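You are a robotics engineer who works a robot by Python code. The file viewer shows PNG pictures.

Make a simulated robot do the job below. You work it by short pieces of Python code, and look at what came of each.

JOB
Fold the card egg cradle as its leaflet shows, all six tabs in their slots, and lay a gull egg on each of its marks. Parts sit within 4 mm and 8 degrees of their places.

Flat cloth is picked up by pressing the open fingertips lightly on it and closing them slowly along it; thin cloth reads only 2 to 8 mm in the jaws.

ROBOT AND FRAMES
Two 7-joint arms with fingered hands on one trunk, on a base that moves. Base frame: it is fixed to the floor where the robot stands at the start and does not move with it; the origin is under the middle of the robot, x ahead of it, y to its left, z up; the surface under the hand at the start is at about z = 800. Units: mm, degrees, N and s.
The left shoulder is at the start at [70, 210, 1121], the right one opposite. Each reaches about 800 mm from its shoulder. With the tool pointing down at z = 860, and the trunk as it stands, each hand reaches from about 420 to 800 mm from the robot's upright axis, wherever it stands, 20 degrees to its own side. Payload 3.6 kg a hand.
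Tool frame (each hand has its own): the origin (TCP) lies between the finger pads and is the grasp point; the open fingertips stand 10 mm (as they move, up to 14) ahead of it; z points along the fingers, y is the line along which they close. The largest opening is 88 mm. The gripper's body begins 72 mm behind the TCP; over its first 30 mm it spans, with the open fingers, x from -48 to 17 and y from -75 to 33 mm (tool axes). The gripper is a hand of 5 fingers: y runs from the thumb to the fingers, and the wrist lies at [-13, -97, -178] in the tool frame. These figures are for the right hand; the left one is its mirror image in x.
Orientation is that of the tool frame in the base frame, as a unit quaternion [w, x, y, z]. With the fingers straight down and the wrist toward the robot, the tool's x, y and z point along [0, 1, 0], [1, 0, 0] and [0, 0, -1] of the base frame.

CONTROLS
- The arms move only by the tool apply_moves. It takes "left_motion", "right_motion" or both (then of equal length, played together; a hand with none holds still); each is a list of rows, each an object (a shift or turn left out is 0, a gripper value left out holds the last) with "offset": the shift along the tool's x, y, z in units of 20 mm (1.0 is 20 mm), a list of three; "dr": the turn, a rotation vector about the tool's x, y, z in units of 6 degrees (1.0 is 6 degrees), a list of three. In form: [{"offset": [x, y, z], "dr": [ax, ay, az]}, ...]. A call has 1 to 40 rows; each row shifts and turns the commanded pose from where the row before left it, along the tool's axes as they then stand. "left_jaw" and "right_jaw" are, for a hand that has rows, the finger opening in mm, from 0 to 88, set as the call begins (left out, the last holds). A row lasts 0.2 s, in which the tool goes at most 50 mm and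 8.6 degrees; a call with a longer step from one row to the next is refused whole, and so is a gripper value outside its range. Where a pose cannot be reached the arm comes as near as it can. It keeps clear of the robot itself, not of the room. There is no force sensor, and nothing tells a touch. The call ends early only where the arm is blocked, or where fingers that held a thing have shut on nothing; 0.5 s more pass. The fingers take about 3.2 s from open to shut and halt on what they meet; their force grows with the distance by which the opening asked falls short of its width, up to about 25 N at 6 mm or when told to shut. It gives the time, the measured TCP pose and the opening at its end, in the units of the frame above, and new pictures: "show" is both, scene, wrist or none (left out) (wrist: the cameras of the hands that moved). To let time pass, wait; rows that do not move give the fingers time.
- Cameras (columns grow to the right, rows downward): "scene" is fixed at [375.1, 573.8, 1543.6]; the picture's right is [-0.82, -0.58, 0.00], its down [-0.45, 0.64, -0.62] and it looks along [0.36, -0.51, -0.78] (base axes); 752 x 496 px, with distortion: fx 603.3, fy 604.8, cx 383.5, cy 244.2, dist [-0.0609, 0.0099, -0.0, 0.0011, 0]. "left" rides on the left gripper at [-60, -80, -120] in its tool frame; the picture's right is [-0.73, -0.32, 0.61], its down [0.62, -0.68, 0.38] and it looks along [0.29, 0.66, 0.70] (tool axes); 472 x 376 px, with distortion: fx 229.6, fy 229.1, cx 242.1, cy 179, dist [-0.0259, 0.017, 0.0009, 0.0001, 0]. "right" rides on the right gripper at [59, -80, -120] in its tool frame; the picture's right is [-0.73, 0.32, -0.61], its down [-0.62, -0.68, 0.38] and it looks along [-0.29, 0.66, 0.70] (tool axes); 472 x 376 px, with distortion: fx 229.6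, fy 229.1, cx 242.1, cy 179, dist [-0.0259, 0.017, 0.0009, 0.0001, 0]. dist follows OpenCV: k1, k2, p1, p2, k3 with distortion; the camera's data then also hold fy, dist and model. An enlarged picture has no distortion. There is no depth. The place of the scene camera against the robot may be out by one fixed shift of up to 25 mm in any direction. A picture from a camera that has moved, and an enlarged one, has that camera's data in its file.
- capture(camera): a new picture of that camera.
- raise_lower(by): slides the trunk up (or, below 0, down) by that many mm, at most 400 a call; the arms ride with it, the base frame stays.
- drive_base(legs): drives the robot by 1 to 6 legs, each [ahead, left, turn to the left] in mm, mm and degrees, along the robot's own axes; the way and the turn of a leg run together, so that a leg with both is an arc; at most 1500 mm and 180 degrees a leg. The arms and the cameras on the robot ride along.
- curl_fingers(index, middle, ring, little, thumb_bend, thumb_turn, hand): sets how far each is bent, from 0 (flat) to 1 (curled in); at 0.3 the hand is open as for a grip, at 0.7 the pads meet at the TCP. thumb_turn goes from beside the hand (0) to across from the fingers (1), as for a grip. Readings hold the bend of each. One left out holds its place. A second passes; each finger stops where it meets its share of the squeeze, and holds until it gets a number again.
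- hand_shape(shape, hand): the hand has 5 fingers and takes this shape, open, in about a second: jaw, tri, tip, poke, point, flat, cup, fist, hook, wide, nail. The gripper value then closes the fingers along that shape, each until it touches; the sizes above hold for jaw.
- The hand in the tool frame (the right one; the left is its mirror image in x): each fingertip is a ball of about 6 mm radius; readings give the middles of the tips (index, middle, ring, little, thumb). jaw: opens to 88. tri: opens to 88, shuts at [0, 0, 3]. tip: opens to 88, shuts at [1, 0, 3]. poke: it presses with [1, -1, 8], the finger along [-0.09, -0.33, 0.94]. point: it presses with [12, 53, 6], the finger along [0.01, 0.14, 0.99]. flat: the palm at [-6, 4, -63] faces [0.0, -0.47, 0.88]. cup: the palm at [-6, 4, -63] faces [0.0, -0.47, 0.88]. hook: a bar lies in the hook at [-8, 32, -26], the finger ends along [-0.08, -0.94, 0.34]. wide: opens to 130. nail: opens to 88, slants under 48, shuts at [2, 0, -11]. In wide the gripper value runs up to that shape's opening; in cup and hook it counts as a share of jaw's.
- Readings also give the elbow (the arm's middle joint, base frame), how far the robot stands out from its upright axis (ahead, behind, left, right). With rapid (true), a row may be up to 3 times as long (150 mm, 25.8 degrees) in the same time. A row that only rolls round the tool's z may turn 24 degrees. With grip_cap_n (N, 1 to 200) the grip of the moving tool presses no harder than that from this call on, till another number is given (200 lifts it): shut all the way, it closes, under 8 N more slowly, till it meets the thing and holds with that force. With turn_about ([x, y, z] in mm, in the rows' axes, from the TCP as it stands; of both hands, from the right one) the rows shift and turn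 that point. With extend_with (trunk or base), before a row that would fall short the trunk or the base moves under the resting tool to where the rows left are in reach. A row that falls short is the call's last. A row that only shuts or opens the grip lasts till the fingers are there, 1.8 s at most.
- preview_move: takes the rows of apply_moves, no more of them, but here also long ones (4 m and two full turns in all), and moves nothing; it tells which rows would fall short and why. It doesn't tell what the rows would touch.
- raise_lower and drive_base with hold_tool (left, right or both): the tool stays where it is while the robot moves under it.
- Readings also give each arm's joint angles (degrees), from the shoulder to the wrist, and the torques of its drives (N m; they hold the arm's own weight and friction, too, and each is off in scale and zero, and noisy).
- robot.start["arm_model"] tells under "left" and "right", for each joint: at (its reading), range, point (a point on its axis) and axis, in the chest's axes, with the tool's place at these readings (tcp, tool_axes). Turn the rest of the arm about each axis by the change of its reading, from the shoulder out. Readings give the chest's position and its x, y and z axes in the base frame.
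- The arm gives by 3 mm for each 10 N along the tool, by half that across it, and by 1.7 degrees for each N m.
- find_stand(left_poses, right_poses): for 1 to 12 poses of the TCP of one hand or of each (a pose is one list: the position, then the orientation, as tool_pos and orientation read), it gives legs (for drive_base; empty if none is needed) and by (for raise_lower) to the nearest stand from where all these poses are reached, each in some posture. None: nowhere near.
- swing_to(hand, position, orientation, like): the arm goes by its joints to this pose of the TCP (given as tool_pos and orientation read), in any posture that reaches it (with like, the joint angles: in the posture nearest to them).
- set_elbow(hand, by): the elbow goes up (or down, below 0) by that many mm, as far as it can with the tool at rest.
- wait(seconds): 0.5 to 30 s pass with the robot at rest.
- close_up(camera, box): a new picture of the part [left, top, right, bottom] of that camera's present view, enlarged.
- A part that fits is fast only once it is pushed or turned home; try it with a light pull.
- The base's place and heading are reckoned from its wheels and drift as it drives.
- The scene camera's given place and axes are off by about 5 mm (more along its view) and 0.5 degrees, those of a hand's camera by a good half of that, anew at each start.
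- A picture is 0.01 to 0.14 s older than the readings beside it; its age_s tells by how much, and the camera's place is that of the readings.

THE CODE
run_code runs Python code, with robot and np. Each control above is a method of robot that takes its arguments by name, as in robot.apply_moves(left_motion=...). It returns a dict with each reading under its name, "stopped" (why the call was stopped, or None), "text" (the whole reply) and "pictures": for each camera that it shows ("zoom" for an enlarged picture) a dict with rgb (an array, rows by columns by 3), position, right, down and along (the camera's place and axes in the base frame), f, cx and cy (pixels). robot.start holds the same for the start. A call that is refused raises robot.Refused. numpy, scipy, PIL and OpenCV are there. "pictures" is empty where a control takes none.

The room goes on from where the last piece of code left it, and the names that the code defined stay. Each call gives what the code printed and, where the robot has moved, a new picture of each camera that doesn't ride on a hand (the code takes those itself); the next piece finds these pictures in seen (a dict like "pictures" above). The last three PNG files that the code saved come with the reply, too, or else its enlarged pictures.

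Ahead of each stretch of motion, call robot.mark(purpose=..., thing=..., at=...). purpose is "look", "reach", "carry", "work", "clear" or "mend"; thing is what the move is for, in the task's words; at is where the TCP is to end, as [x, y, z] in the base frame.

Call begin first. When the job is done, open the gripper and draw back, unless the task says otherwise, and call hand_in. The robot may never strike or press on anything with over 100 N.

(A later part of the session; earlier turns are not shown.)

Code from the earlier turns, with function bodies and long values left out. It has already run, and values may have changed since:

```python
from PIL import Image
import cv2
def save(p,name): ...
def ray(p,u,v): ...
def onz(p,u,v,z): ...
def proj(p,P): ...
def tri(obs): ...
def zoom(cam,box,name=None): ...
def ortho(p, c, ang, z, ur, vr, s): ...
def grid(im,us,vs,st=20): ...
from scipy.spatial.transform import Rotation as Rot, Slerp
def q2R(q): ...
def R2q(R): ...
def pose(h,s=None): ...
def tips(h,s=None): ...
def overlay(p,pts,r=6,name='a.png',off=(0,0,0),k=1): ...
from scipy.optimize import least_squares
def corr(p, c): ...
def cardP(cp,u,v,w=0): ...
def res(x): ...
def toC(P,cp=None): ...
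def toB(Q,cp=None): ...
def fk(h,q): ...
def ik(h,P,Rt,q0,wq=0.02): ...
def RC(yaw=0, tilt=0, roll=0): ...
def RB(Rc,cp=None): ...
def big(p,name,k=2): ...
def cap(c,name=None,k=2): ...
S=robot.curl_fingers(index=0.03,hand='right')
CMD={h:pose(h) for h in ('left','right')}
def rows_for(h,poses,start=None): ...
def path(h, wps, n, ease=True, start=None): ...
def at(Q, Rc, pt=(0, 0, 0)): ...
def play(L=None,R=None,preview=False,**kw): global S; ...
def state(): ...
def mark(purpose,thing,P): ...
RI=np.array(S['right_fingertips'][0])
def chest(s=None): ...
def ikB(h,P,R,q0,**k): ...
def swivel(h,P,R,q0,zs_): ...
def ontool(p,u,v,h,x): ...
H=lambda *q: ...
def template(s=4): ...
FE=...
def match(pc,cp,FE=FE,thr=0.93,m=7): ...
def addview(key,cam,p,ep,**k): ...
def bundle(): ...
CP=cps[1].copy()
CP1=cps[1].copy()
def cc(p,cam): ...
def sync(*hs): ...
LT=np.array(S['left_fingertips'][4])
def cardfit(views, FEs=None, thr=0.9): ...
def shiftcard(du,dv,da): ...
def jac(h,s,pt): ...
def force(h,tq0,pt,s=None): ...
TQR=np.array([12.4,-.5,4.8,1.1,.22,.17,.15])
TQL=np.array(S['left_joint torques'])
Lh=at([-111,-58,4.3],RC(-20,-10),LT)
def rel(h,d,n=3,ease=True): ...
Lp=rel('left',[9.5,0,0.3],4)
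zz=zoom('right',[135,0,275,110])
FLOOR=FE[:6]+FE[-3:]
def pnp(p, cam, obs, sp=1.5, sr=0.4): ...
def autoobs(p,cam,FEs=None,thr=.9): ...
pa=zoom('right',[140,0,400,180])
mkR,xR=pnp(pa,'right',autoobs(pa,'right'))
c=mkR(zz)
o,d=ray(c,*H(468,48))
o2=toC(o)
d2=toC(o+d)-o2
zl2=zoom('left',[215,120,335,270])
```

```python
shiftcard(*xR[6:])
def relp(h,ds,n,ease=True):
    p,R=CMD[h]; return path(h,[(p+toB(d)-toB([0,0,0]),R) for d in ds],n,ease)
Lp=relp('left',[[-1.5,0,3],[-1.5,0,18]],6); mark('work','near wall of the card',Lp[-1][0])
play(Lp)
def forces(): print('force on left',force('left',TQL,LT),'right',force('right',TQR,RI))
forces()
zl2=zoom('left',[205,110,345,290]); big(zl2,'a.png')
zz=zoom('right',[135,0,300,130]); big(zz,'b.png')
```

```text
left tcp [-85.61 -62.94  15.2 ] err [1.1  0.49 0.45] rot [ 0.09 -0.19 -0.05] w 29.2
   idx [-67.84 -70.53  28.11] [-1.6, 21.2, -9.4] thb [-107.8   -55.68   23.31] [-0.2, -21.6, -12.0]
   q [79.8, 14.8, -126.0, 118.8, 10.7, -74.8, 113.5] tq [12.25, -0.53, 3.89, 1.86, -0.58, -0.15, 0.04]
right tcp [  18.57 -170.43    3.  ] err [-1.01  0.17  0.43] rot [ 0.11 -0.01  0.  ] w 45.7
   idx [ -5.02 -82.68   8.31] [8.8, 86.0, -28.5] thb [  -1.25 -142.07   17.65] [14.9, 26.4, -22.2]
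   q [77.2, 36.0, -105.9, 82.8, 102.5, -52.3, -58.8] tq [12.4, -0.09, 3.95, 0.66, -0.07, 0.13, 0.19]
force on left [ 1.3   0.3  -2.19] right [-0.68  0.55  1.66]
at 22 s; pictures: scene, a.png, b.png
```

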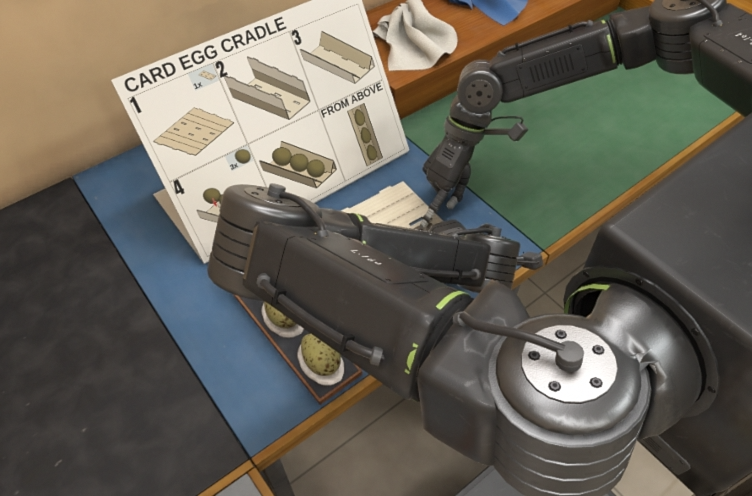

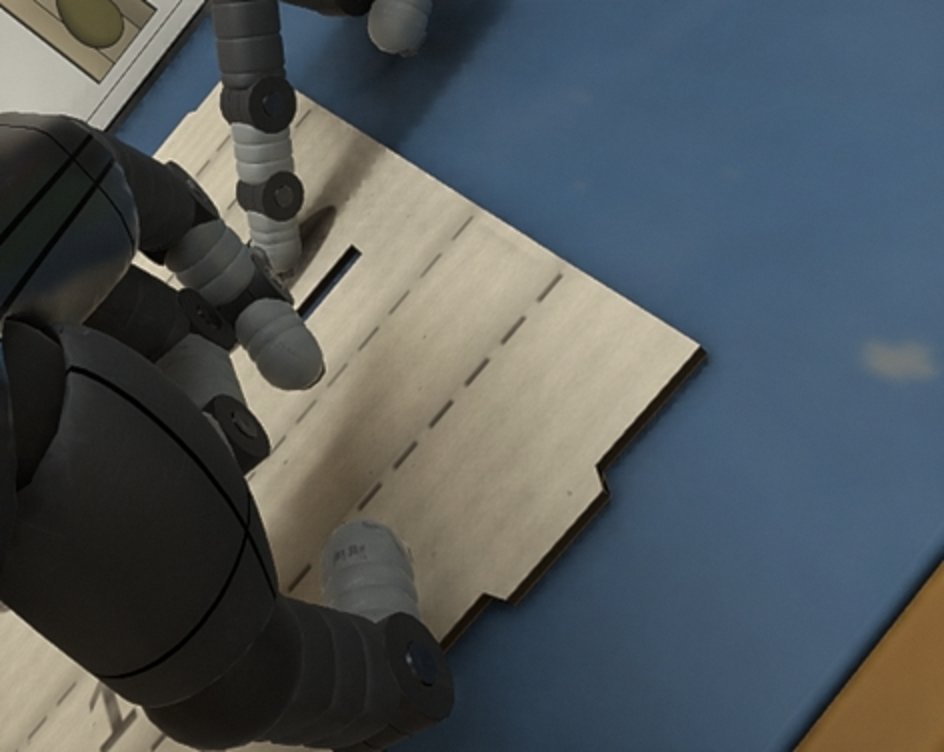

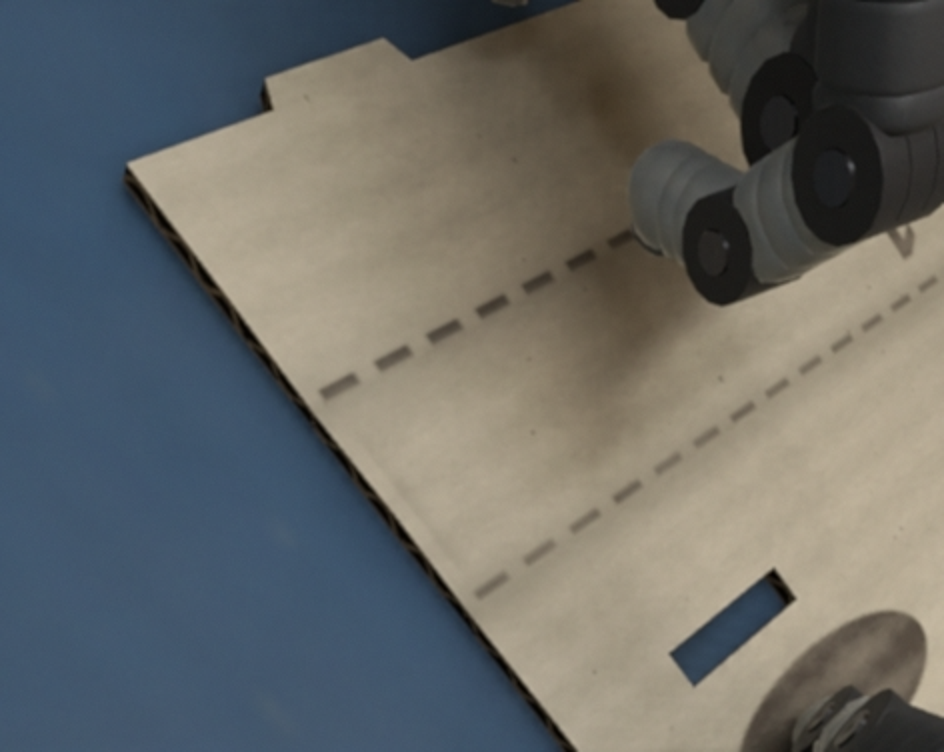

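```python
pa=zoom('right',[140,0,400,180]); mkR,xR=pnp(pa,'right',autoobs(pa,'right'))
c=mkR(zz)
def hit(c,q,ax,val):
    o,d=ray(c,*q); o2=toC(o); d2=toC(o+d)-o2; return o2+d2*(val-o2[ax])/d2[ax]
for n,q,v in [('corner',(127,163),-125),('tabR',(265,78),-99),('tabL',(383,38),-77)]: print(n,hit(c,H(*q),2,2),hit(c,H(*q),1,v))
print('thick',hit(c,H(123,178),1,-125))
print(S['text'])
big(zoom('scene',[340,150,490,250]),'a.png',1)
```

```text
right cam [ 0.03  0.03 -0.29 -0.05 -0.03 -0.04] card [ 0.9   7.13 -1.71] n 7 max 0.3
corner [-106.6  -124.07    2.  ] [-105.87 -125.      3.2 ]
tabR [-110.61  -97.94    2.  ] [-109.91  -99.      3.1 ]
tabL [-110.58  -75.85    2.  ] [-109.94  -77.      3.03]
thick [-105.9  -125.      0.79]
time: 21.6
left_tool_pos: [594.2, 55.8, 814.8]
left_orientation: [0.078, 0.891, 0.445, 0.037]
left_gripper_width: 29.2
left_shape: nail
left_bend: [0.66, 0.93, 0.95, 0.96, 0.5, 1.0]
left_fingertips: [[-1.6, 21.2, -9.4], [7.9, -3.2, -40.0], [21.7, -6.1, -45.9], [30.7, -7.0, -51.5], [-0.2, -21.6, -12.0]]
left_joint angles: [79.8, 14.8, -126.0, 118.8, 10.7, -74.8, 113.5]
left_joint torques: [12.25, -0.53, 3.89, 1.86, -0.58, -0.15, 0.04]
left_elbow: [646.8, 347.9, 1119.8]
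right_tool_pos: [659.1, -79.1, 802.6]
right_orientation: [-0.011, 0.077, 0.989, -0.13]
right_gripper_width: 45.7
right_shape: fingers
right_bend: [0.0, 1.0, 1.0, 1.0, 0.99, 0.87]
right_fingertips: [[8.8, 86.0, -28.5], [-8.6, -6.1, -48.0], [-21.1, -7.9, -53.4], [-31.2, -7.8, -56.7], [14.9, 26.4, -22.2]]
right_joint angles: [77.2, 36.0, -105.9, 82.8, 102.5, -52.3, -58.8]
right_joint torques: [12.4, -0.09, 3.95, 0.66, -0.07, 0.13, 0.19]
right_elbow: [426.8, -244.6, 1123.2]
left joints allow a turn about the tool's z of: [300.0, -10.0]
trunk travel left (down, up): [-727.0, 213.0]
robot x, y, heading: [217.7, 198.4, -16.8]
stands out: [575.0, 267.0, 335.0, 443.0]
chest position: [223.8, 198.4, 1190.7]
chest axes: [[0.9567, -0.2909, -0.0028], [0.2909, 0.9567, 0.0006], [0.0025, -0.0014, 1.0]]
at 22 s; pictures: a.png
```

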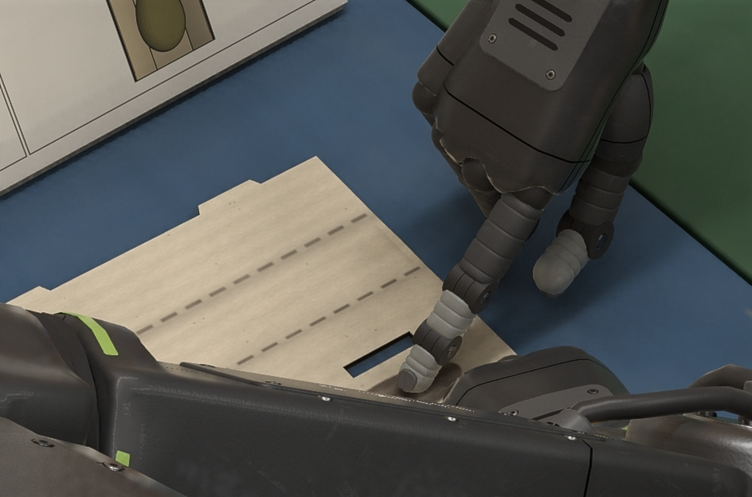

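```python
shiftcard(*xR[6:])
mark('mend','hold on the card floor',pose('right')[0])
S=robot.curl_fingers(index=0.25,hand='right'); state(); forces(); print(S['right_bend'])
pa=zoom('right',[140,0,400,180]); big(pa,'b.png'); mkR,xR=pnp(pa,'right',autoobs(pa,'right'))
zl2=zoom('left',[160,60,345,290]); big(zl2,'a.png')
```

```text
left tcp [-84.65 -72.18  15.  ] err [0.82 0.96 0.25] rot [ 0.14 -0.3  -0.05] w 30.5
   idx [-66.64 -79.23  27.9 ] [-1.6, 21.2, -9.4] thb [-107.35  -65.9    22.58] [-0.6, -21.9, -11.5]
   q [79.7, 14.8, -126.1, 118.7, 10.7, -74.8, 113.5] tq [12.02, -0.56, 3.96, 2.01, -0.57, -0.2, 0.04]
right tcp [  24.18 -174.49    6.9 ] err [0.21 2.62 4.33] rot [-1.05 -0.01  0.22] w 40.7
   idx [ -0.26 -93.73   8.18] [8.6, 81.2, -21.3] thb [   3.67 -146.95   22.16] [14.9, 26.4, -22.2]
   q [77.1, 36.3, -105.4, 82.8, 103.4, -52.1, -59.3] tq [8.93, 1.83, 1.13, 0.11, -0.72, -0.82, -0.08]
force on left [ 1.66  0.01 -2.74] right [1.21 3.53 6.54]
[0.0, 1.0, 1.0, 1.0, 0.99, 0.87]
right cam [ 0.3  -0.15 -0.41  0.01  0.06 -0.01] card [ 0.05 -2.65  0.07] n 7 max 0.3
at 23 s; pictures: scene, b.png, a.png
```

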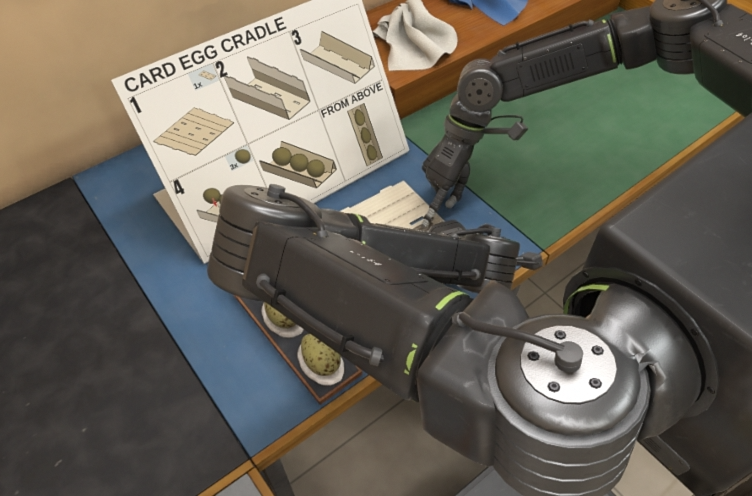

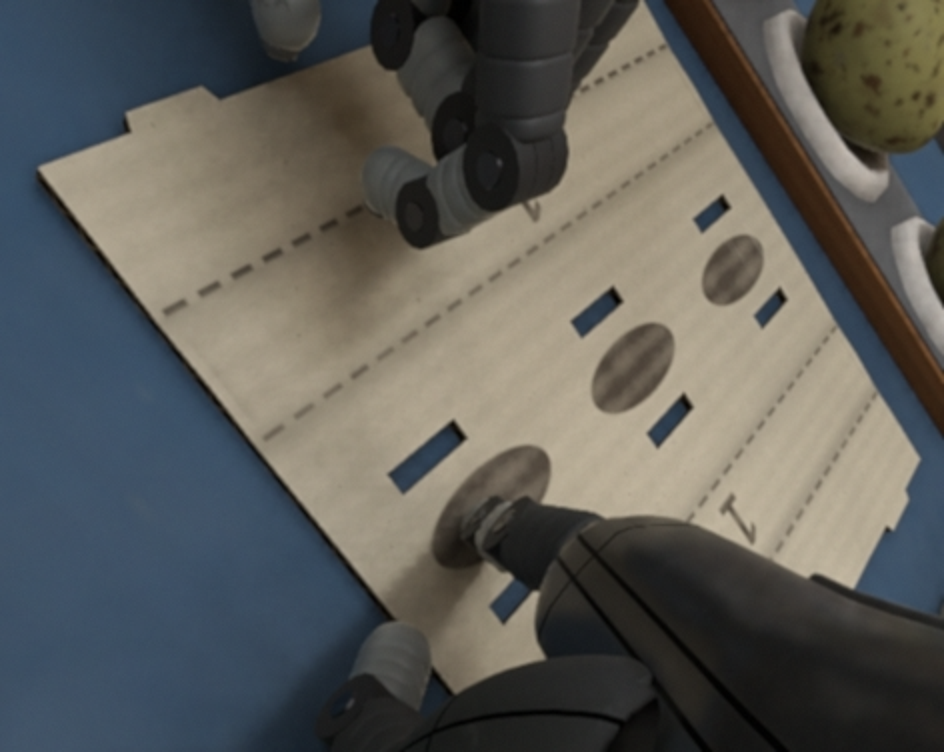

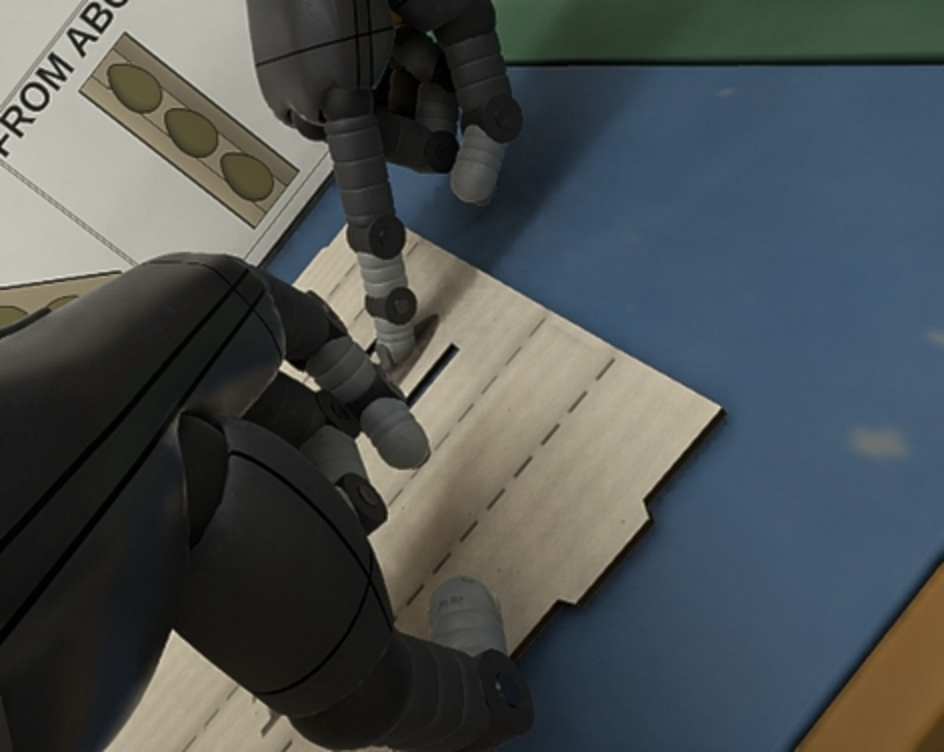

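```python
zt=zoom('right',[195,0,250,45]); big(zt,'a.png')
zi=zoom('left',[210,175,280,275]); big(zi,'b.png')
zi2=zoom('right',[228,25,290,75]); big(zi2,'c.png')
```

```text
at 23 s; pictures: a.png, b.png, c.png
```

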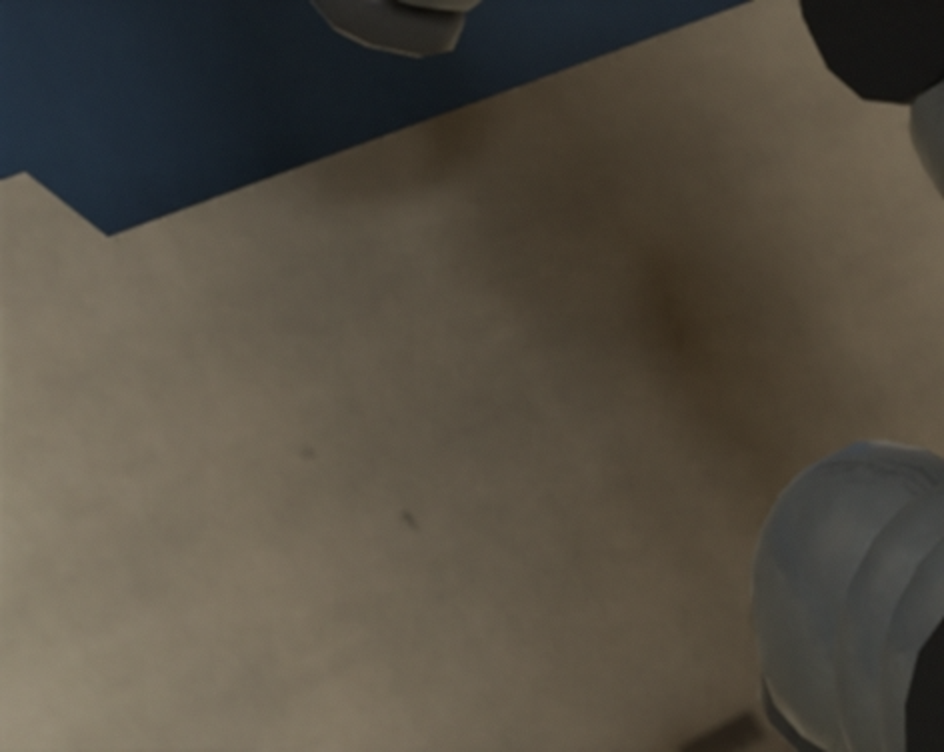

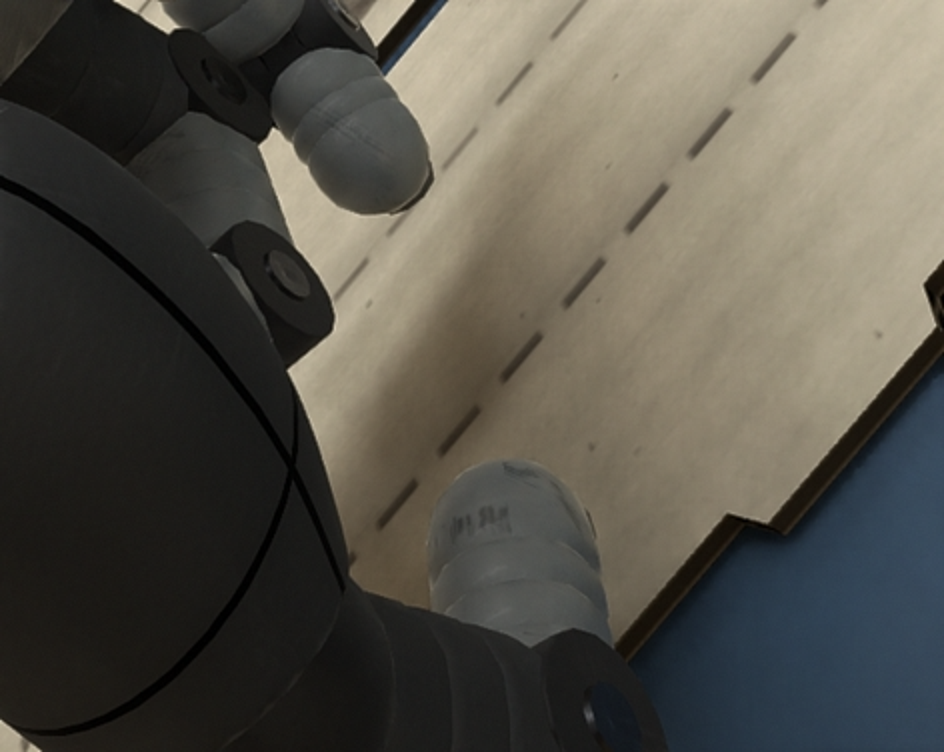

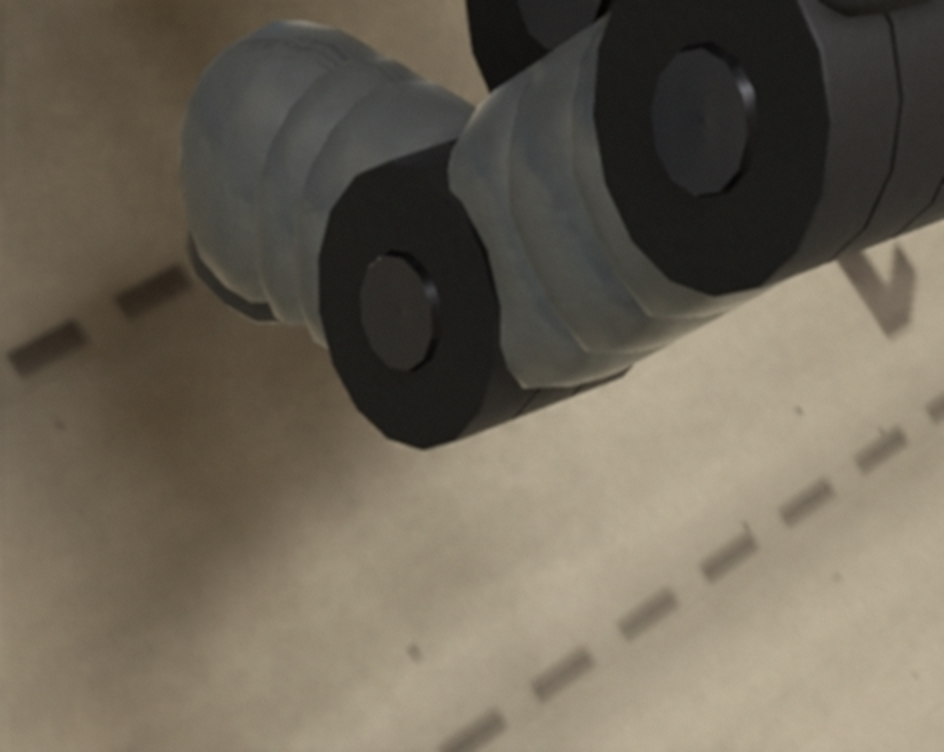

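```python
c=cc(zl2,'left')
for n,q in dict(corner=(720,407),tabRroot=(643,500),tabR=(650,516),tabL=(572,602),tabLroot=(556,600),c2=(613,359),c1=(544,318),slotR_out=(459,349),slotR_in=(451,344)).items(): print(n,hit(c,H(*q),2,2),hit(c,H(*q),2,3))
obs=[((-106.6,-125,2.8),H(720,407)),((-106.6,-100.8,2.8),H(643,500)),((-106.6,-75,2.8),H(556,600)),((-73.6,-123.5,2.3),H(613,359)),((-43,-123.5,2),H(544,318)),((-21.9,-101.7,2),H(459,349)),((-16.1,-101.7,2),H(451,344))]
mkL,xL=pnp(zl2,'left',obs)
c=mkL(zi); o,d=ray(c,*H(512,540)); P,R=pose('left'); dist=np.linalg.norm(tips('left')[4]-cc(zi,'left')['position']); print('thumb vs card',toC(o+d*dist),'radius',83/2*((d*dist)@c['along'])/c['f'])
o,d=ray(c,*H(368,152)); dist=np.linalg.norm(tips('left')[0]-cc(zi,'left')['position']); print('index vs card',toC(o+d*dist),'radius',61/2*((d*dist)@c['along'])/c['f'])
ps=zoom('scene',[340,165,450,238],'a.png')
for (u,v),q in match(cc(ps,'scene'),CP,thr=.9,m=9): print(np.array([u,v])*CP[4],toC(onz(cc(ps,'scene'),*q,CP[2])))
```

```text
corner [-105.8  -127.99    2.  ] [-106.58 -127.78    3.  ]
tabRroot [-106.31 -104.41    2.  ] [-107.09 -104.39    3.  ]
tabR [-109.99 -102.87    2.  ] [-110.74 -102.86    3.  ]
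tabL [-109.28  -80.29    2.  ] [-110.04  -80.47    3.  ]
tabLroot [-106.1   -78.15    2.  ] [-106.88  -78.35    3.  ]
c2 [ -74.27 -125.28    2.  ] [ -75.31 -125.09    3.  ]
c1 [ -44.46 -125.2     2.  ] [ -45.75 -125.01    3.  ]
slotR_out [ -23.16 -104.84    2.  ] [ -24.63 -104.82    3.  ]
slotR_in [ -18.29 -104.52    2.  ] [ -19.8 -104.5    3. ]
left cam [-1.21 -0.83 -1.06  0.14 -0.12 -0.08] card [ 1.45 -2.59  0.29] n 7 max 3.7
thumb vs card [-109.17  -64.83   23.62] radius 6.546935617526943
index vs card [-68.51 -77.29  29.46] radius 5.856123962824156
[108.35 -87.9 ] [108.34 -90.28   2.  ]
[ 106.61 -125.01] [ 106.65 -127.25    2.  ]
at 23 s; pictures: a.png
```

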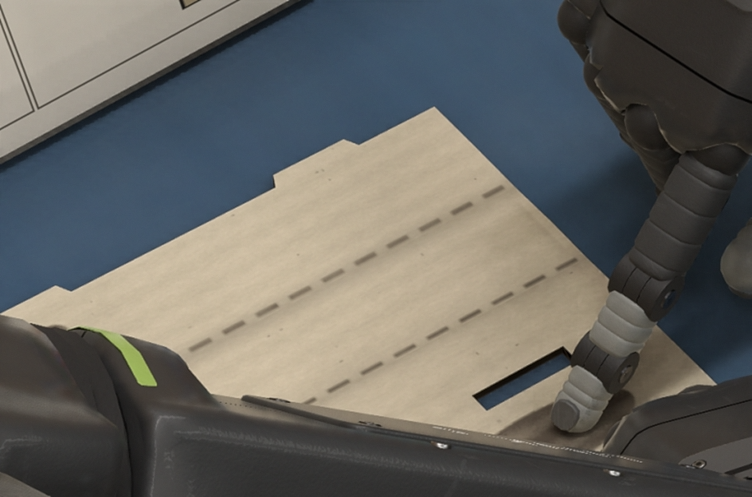

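```python
shiftcard(0.2,-2.5,0.1)
p,R=CMD['left']; CMD['left']=(p+toB([.9,.7,.35])-toB([0,0,0]),R@Rot.from_rotvec(np.radians([.1,-.2,0])).as_matrix())
Rs=RC(-20,-4); v0=-60
Lp=path('left',[at([-117,v0,15],RC(-20,-7),LT),at([-118,v0,6.2],Rs,LT)],4)
Lp+=[at([u,v0,w],Rs,LT) for u,w in((-115,5.6),(-111,5.5),(-107,5.5),(-104,5.6))]
def arcN(th,o): 
    t=np.radians(th); return [-43-63.6*np.cos(t)-1.7+o,v0,63.6*np.sin(t)+6.5-1.5*np.sin(t)]
Lp+=[at(arcN(th,o),Rs,LT) for th,o in((2,5),(6,5.6),(11,6.1),(17,6.5),(24,6.7),(31,6.7),(38,6.7),(45,6.7),(50,6.7))]
mark('work','near wall of the card',Lp[-1][0])
play(Lp); forces()
zl2=zoom('left',[170,110,370,350]); big(zl2,'a.png')
pa=zoom('right',[140,0,400,180]); big(pa,'b.png')
```

```text
left tcp [-60.98 -65.58  43.5 ] err [-2.54  0.69 -0.44] rot [0.31 0.05 0.03] w 30.2
   idx [-42.22 -74.13  54.24] [-1.6, 21.2, -9.4] thb [-82.15 -59.47  53.4 ] [-1.5, -21.3, -11.3]
   q [88.0, 16.9, -123.3, 117.5, 24.8, -64.3, 104.9] tq [13.23, 0.08, 4.45, 1.04, -0.52, -0.08, 0.03]
right tcp [  23.8  -172.63    7.  ] err [0.33 2.02 4.43] rot [-1.17 -0.08  0.46] w 39.9
   idx [  3.32 -92.64   6.77] [5.3, 80.1, -19.3] thb [   3.41 -145.02   22.29] [14.9, 26.4, -22.2]
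   q [77.2, 36.4, -105.3, 82.9, 103.5, -52.1, -59.3] tq [7.92, 0.28, 0.58, 0.88, -0.54, -0.9, -0.09]
force on left [ 0.6   0.42 -2.95] right [2.63 1.5  8.37]
at 27 s; pictures: scene, a.png, b.png
```

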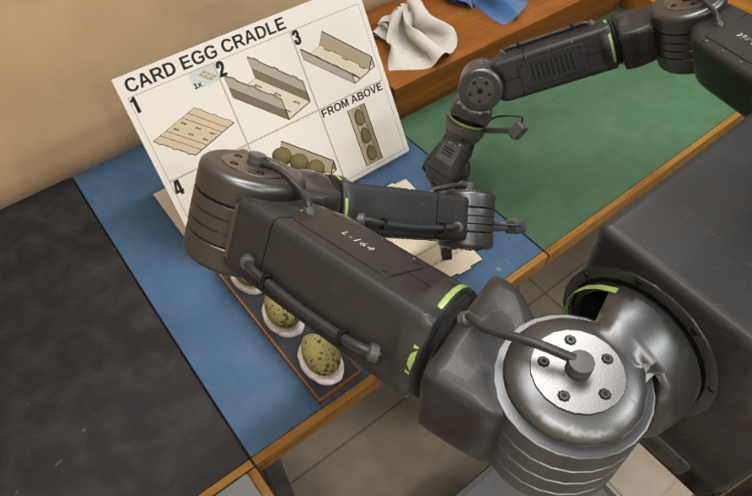

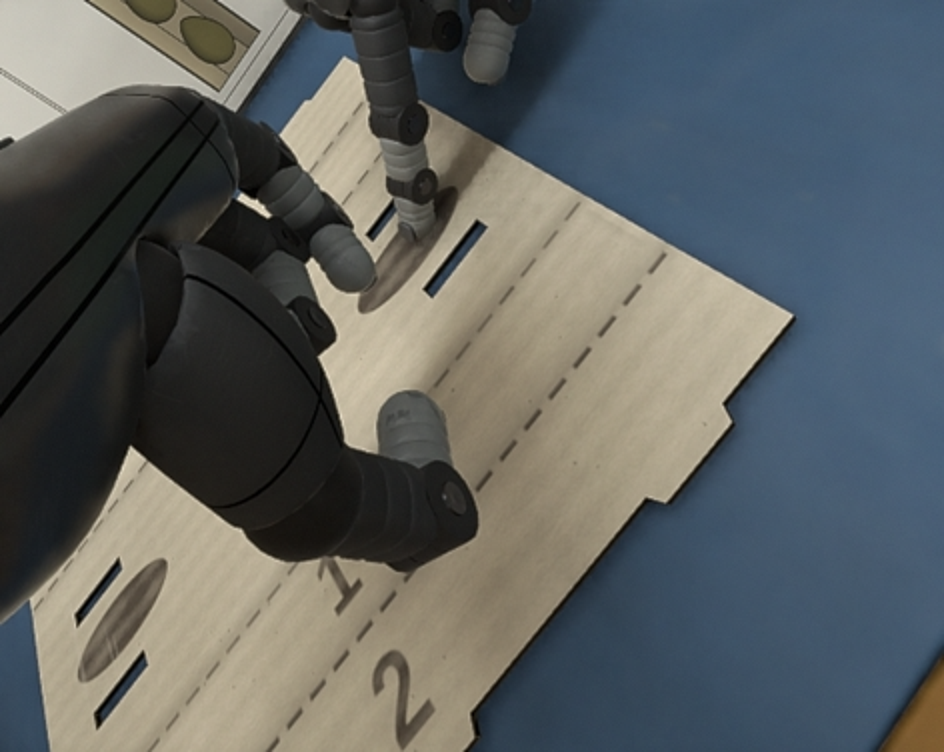

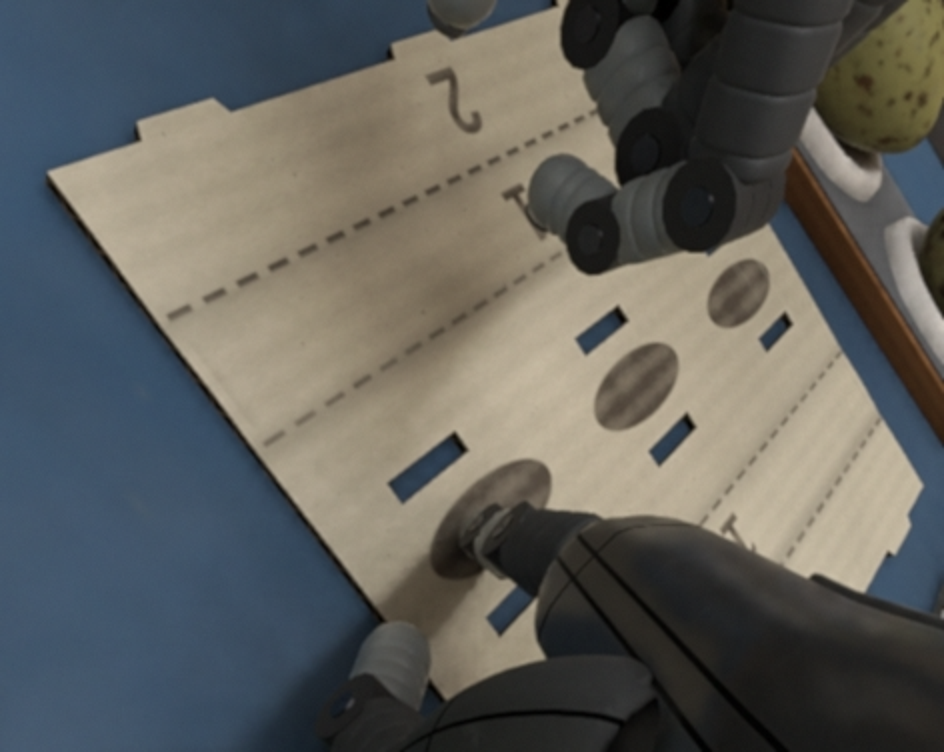

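```python
mkR,xR=pnp(pa,'right',autoobs(pa,'right'))
zz=zoom('right',[135,10,265,165]); big(zz,'a.png')
c=mkR(pa)
for n,q,v in [('corner',(48,173),-125),('tabR',(136,122),-99),('tabL',(213,98),-77),('c2',(168,317),-123.7),('c1',(264,443),-123.7)]: print(n,hit(c,H(*q),2,2),hit(c,H(*q),1,v))
shiftcard(*xR[6:])
mkL,xL=pnp(zl2,'left',autoobs(zl2,'left'))
c=mkL(zl2)
for n,q,v in [('corner',(793,314),-125),('tabL',(665,502),-77)]: print(n,hit(c,H(*q),2,2),hit(c,H(*q),0,-106.5 if v==-125 else -110.5))
ps=zoom('scene',[400,220,500,290],'b.png')
```

```text
right cam [ 0.32 -0.28 -0.61 -0.    0.06 -0.08] card [ 5.83 -2.45 -1.96] n 6 max 0.5
corner [-106.06 -124.14    2.  ] [-105.35 -125.      3.15]
tabR [-110.21  -98.36    2.  ] [-109.78  -99.      2.68]
tabL [-110.32  -75.86    2.  ] [-109.65  -77.      3.05]
c2 [ -73.41 -122.13    2.  ] [ -72.63 -123.7     4.06]
c1 [ -43.31 -122.08    2.  ] [ -42.96 -123.7     4.13]
left cam [-0.32 -0.21 -0.33  0.03 -0.08  0.02] card [ 0.21 -0.5  -0.32] n 3 max 0.3
corner [-105.97 -125.08    2.  ] [-106.5  -124.85    3.36]
tabL [-109.9   -77.04    2.  ] [-110.5   -77.25    3.63]
at 27 s; pictures: a.png, b.png
```

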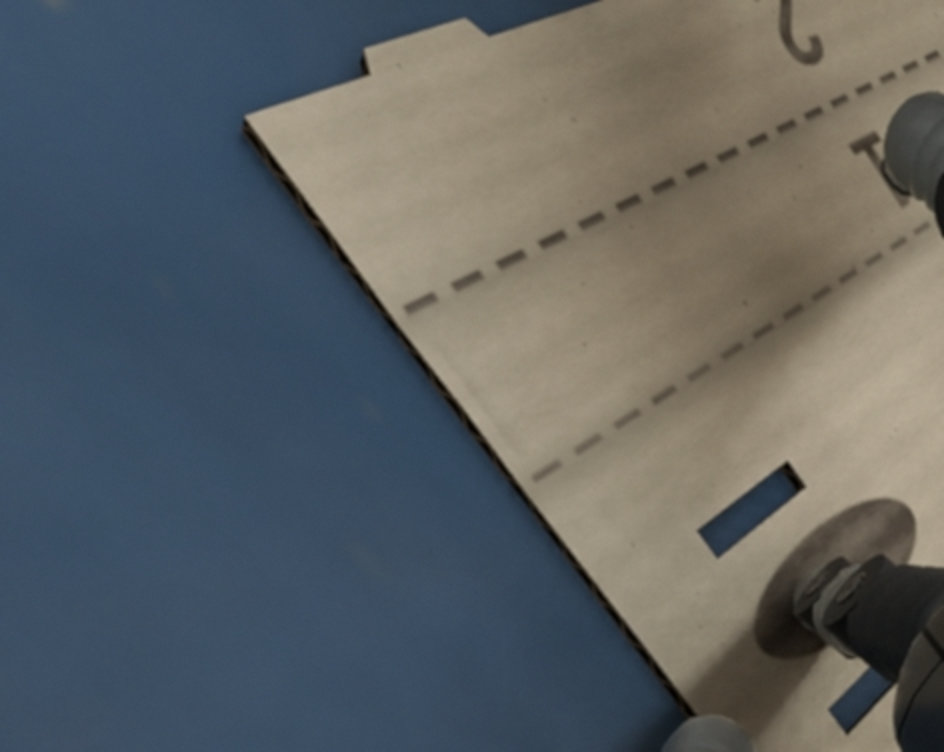

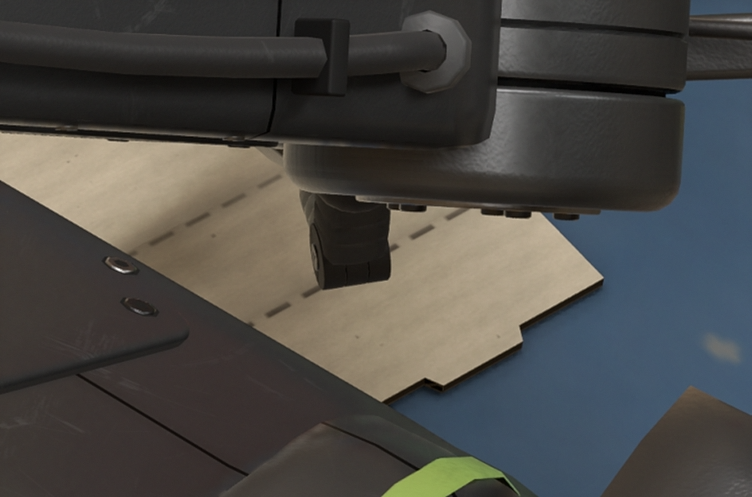

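```python
TF=CP1.copy(); TF[2]=CP[2]
print('card in table frame',toC(toB([0,0,0]),TF),CP[3]-TF[3],'near edge',toC(toB([-106.6,-60,0]),TF),'corner',toC(toB([-106.6,125,0]),TF))
pl=cap('left','a.png')
def lines(c,name,k=1,us=(-149,-160)):
    im=np.ascontiguousarray(c['rgb']).copy(); im=cv2.resize(im,None,fx=k,fy=k,interpolation=cv2.INTER_CUBIC)
    for u in us:
        for v in np.arange(-300,300,12):
            P=toB([u,v,0],TF)
            if (P-c['position'])@c['along']>40:
                q=(proj(c,P)[0]+.5)*k-.5
                if np.abs(q).max()<3000: cv2.circle(im,(int(round(q[0])),int(round(q[1]))),1,(255,0,0),-1)
    Image.fromarray(im).save(name)
lines(cc(zoom('left',[300,100,472,300]),'left'),'a.png',2)
lines(cc(zoom('scene',[460,220,570,300]),'scene'),'b.png')
sc=cc(robot.start['pictures']['scene'],'scene')
for z in (1200,1250,1300): print(z,toC(onz(sc,610,225,z),TF),toC(onz(sc,750,120,z),TF))
def atT(Q,Rc,pt=(0,0,0)):
    R=RB(Rc,TF); return toB(Q,TF)-R@np.asarray(pt,float),R
for yaw in (-35,-50):
    P,R=atT([-186,-60,-6],RC(yaw,-25),LT); print(yaw,swivel('left',P,R,S['left_joint angles'],[300,250,200,150]))
    play(path('left',[atT([-170,-60,35],RC(yaw+8,-20),LT),(P,R)],10),preview=True)
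```

```text
card in table frame [14.97 -4.07  0.  ] -4.829445842406937 near edge [-96.3  -54.88   0.  ] corner [-80.73 129.47   0.  ]
1200 [-329.07   30.54  400.4 ] [-328.97 -179.4   400.4 ]
1250 [-347.47   76.66  450.4 ] [-347.39 -103.94  450.4 ]
1300 [-365.88  122.77  500.4 ] [-365.8   -28.48  500.4 ]
-35 [(300, array([  77.,    3., -149.,  124.,  -19.,  -90.,  130.])), (250, array([  65.,   18., -136.,  124.,  -27.,  -82.,  112.])), (200, array([  49.,   29., -118.,  124.,  -32.,  -72.,   95.])), (150, array([ 26.,  35., -93., 124., -35., -60.,  75.]))]
every row is in reach
left fingertips at the last pose, as now bent (base frame): [[516.0, 64.0, 810.0], [502.0, 97.0, 827.0], [510.0, 109.0, 831.0], [515.0, 117.0, 836.0], [493.0, 95.0, 794.0]]
-50 [(300, array([  77.,   14., -146.,  124.,  -32.,  -70.,  119.])), (250, array([  63.,   28., -130.,  124.,  -33.,  -59.,  101.])), (200, array([  44.,   37., -109.,  124.,  -31.,  -49.,   82.])), (150, array([ 18.,  39., -80., 124., -21., -39.,  53.]))]
every row is in reach
left fingertips at the last pose, as now bent (base frame): [[508.0, 59.0, 810.0], [503.0, 94.0, 827.0], [513.0, 104.0, 831.0], [520.0, 110.0, 836.0], [493.0, 95.0, 794.0]]
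at 27 s; pictures: scene, a.png, b.png
```

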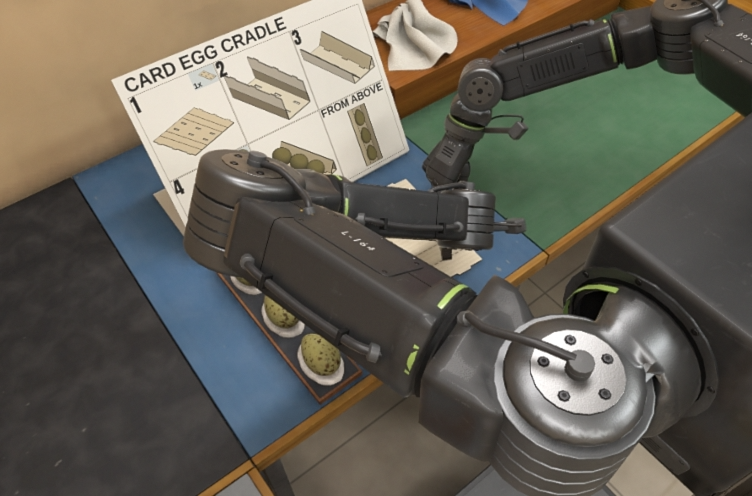

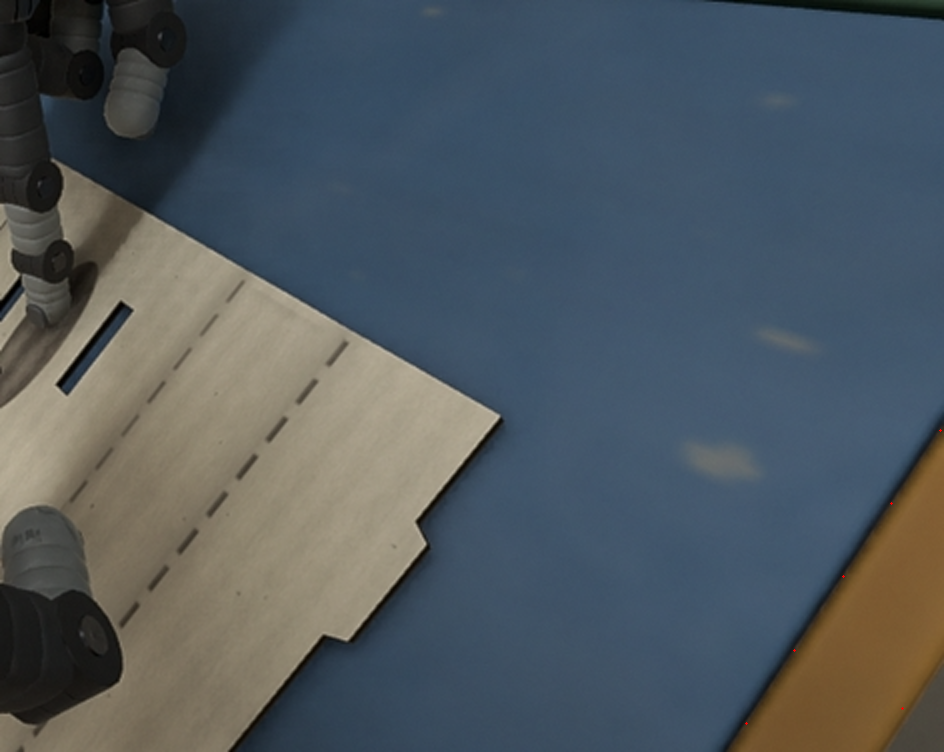

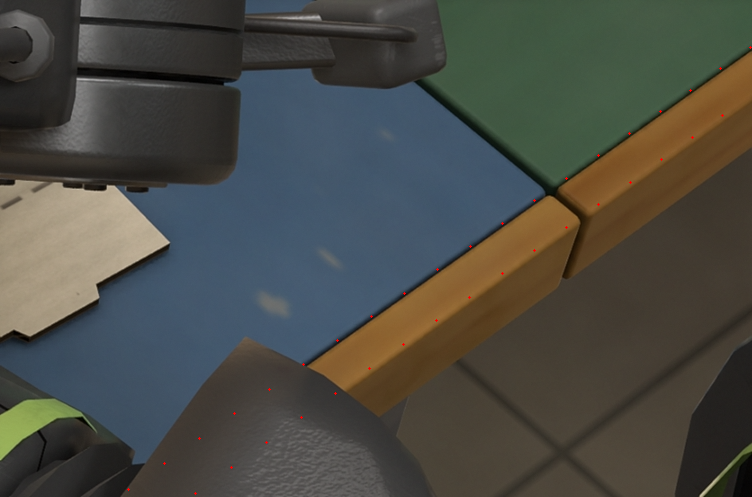

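```python
def move_about(h,pt,dT,yaw=0):
    p,R=CMD[h]; c=p+R@pt; Rn=Rot.from_euler('z',yaw,degrees=True).as_matrix()@R
    return c+toB(dT,TF)-toB([0,0,0],TF)-Rn@pt,Rn
Rp=path('right',[move_about('right',RI,[-83,-8,0],3)],11)
Lp=path('left',[atT([-196,-62,24],RC(-45,-25),LT)],11)
mark('work','card egg cradle',Rp[-1][0])
play(Lp,Rp); forces()
pl=cap('left','a.png');pr=cap('right','b.png')
```

```text
left tcp [-188.26  -90.06   22.7 ] err [-1.64 -0.2   0.51] rot [-0.09 -0.06  0.11] w 30.2
   idx [-177.69 -101.11   40.2 ] [-1.6, 21.2, -9.4] thb [-207.6   -75.63   23.9 ] [-1.5, -21.3, -11.3]
   q [57.9, 30.3, -122.8, 130.8, -29.3, -66.9, 92.5] tq [7.99, 0.37, 2.93, 3.84, -0.74, 0.05, 0.08]
right tcp [ -51.35 -182.11    6.9 ] err [3.19 2.75 4.33] rot [-1.08 -0.13  0.93] w 39.9
   idx [ -76.89 -103.34    6.14] [4.0, 80.5, -19.0] thb [ -73.9  -156.18   22.1 ] [14.9, 26.4, -22.2]
   q [78.2, 45.6, -109.6, 103.0, 93.1, -47.7, -48.5] tq [5.52, 0.18, -0.32, 2.31, -0.19, -1.25, -0.18]
force on left [ 5.9  -3.   -5.66] right [ 5.53 -0.38 11.64]
at 30 s; pictures: scene, a.png, b.png
```

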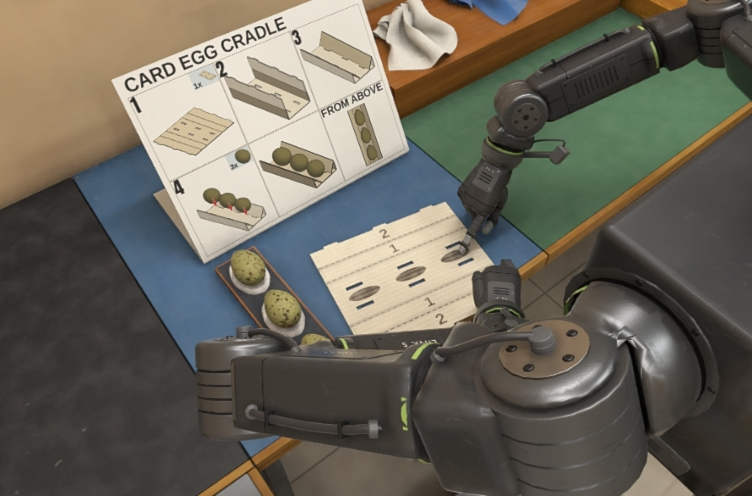

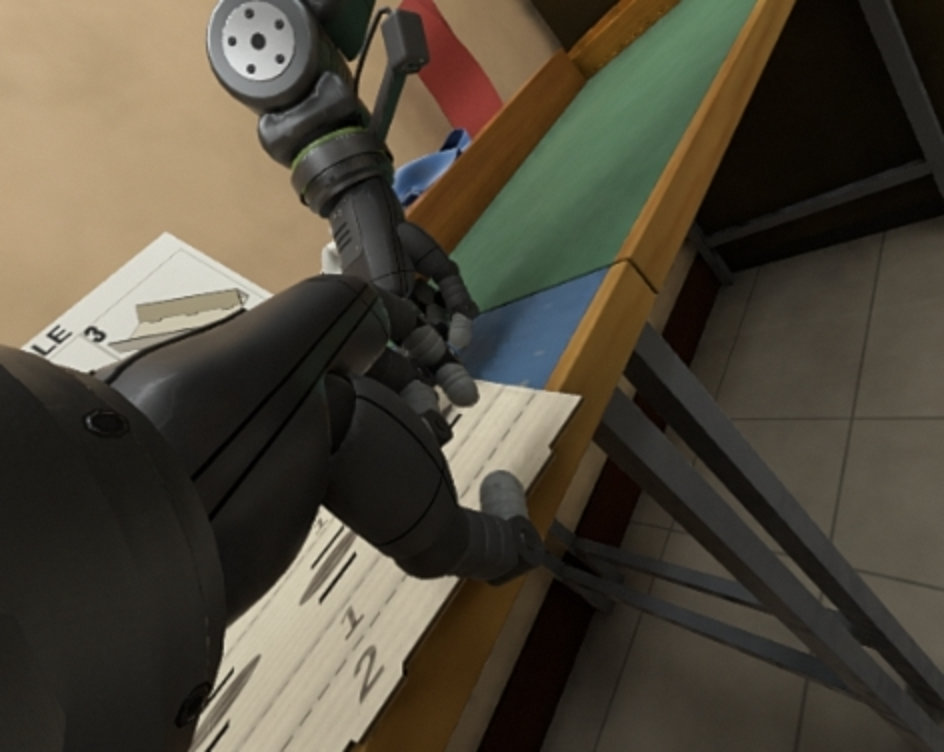

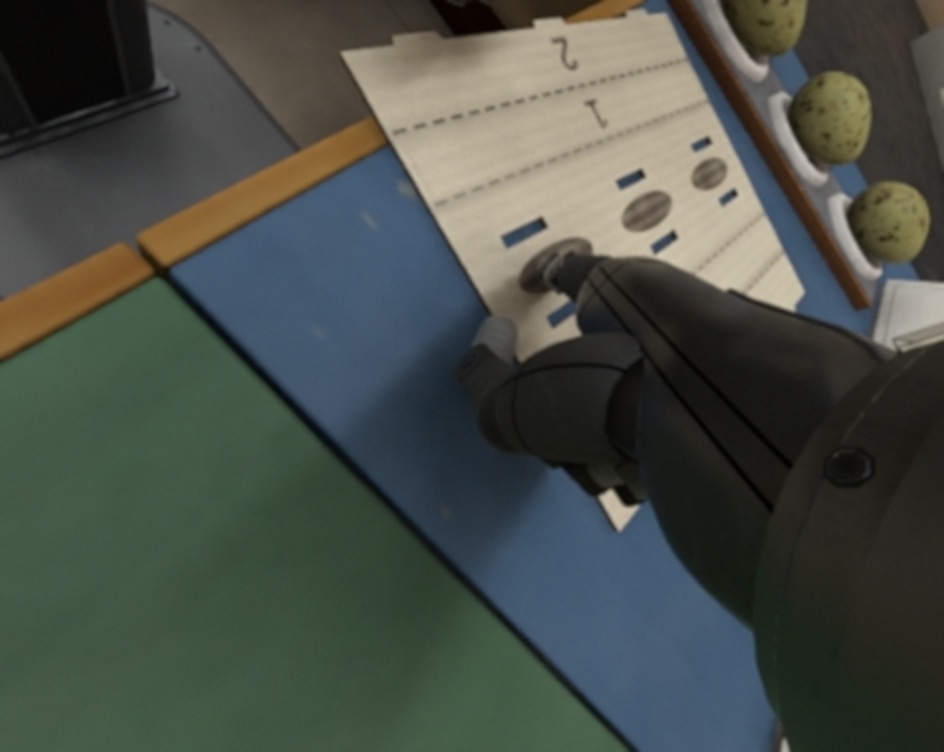

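```python
a=onz(sc,365,293,CP[2]); b=onz(sc,411,273,CP[2]); CP[:2]=b[:2]; CP[3]=np.degrees(np.arctan2(*(a-b)[[1,0]]))-90
ps=zoom('scene',[300,190,510,345],'a.png')
def fit2d(pc,FEs=None,thr=.9):
    o=match(pc,CP,FE=FEs or FE,thr=thr,m=9)
    A=np.array([uv for uv,_ in o])*CP[4]; B=np.array([toC(onz(pc,*q,CP[2]))[:2] for _,q in o])
    f=lambda x:(A@Rot.from_euler('z',x[2],degrees=True).as_matrix()[:2,:2].T+x[:2]-B).ravel()
    s=least_squares(f,[0,0,0],loss='soft_l1',f_scale=.3); print('card shift',s.x,len(o),np.abs(s.fun).max().round(2)); return s.x
for i in range(2): shiftcard(*fit2d(cc(ps,'scene')))
pa=zoom('right',[160,0,410,180]); mkR,xR=pnp(pa,'right',autoobs(pa,'right',FE))
def where(): print('card in table frame',toC(toB([0,0,0]),TF),CP[3]-TF[3])
where(); print('near edge',toC(toB([[-106.6,-60,0],[-110.6,-88,0],[-106.6,125,0],[106.6,125,0]]),TF)); state()
print(toC(tips('left')[4],TF))
```

```text
card shift [-0.94  0.85 -0.78] 12 0.13
card shift [-0.01 -0.01 -0.02] 12 0.11
right cam [ 1.21 -0.45 -2.25 -0.14  0.05 -0.1 ] card [-0.07 -0.09  0.13] n 11 max 1.7
card in table frame [-53.99 -12.55   0.  ] -11.081949654737574
near edge [[-170.14  -50.94    0.  ]
 [-179.44  -77.65    0.  ]
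 [-134.58  130.61    0.  ]
 [  74.65   89.63    0.  ]]
left tcp [-111.28  -88.44   22.7 ] err [-1.6  -0.38  0.51] rot [-0.09 -0.06  0.11] w 30.2
   idx [-99.57 -98.28  40.2 ] [-1.6, 21.2, -9.4] thb [-132.08  -76.21   23.9 ] [-1.5, -21.3, -11.3]
   q [57.9, 30.3, -122.8, 130.8, -29.3, -66.9, 92.5] tq [7.99, 0.37, 2.93, 3.84, -0.74, 0.05, 0.08]
right tcp [  34.83 -165.04    6.9 ] err [2.87 3.08 4.33] rot [-1.08 -0.13  0.93] w 39.9
   idx [  0.87 -89.52   6.14] [4.0, 80.5, -19.0] thb [   9.59 -141.72   22.1 ] [14.9, 26.4, -22.2]
   q [78.2, 45.6, -109.6, 103.0, 93.1, -47.7, -48.5] tq [5.52, 0.18, -0.32, 2.31, -0.19, -1.25, -0.18]
[-198.26  -61.95   23.9 ]
at 30 s; pictures: a.png
```

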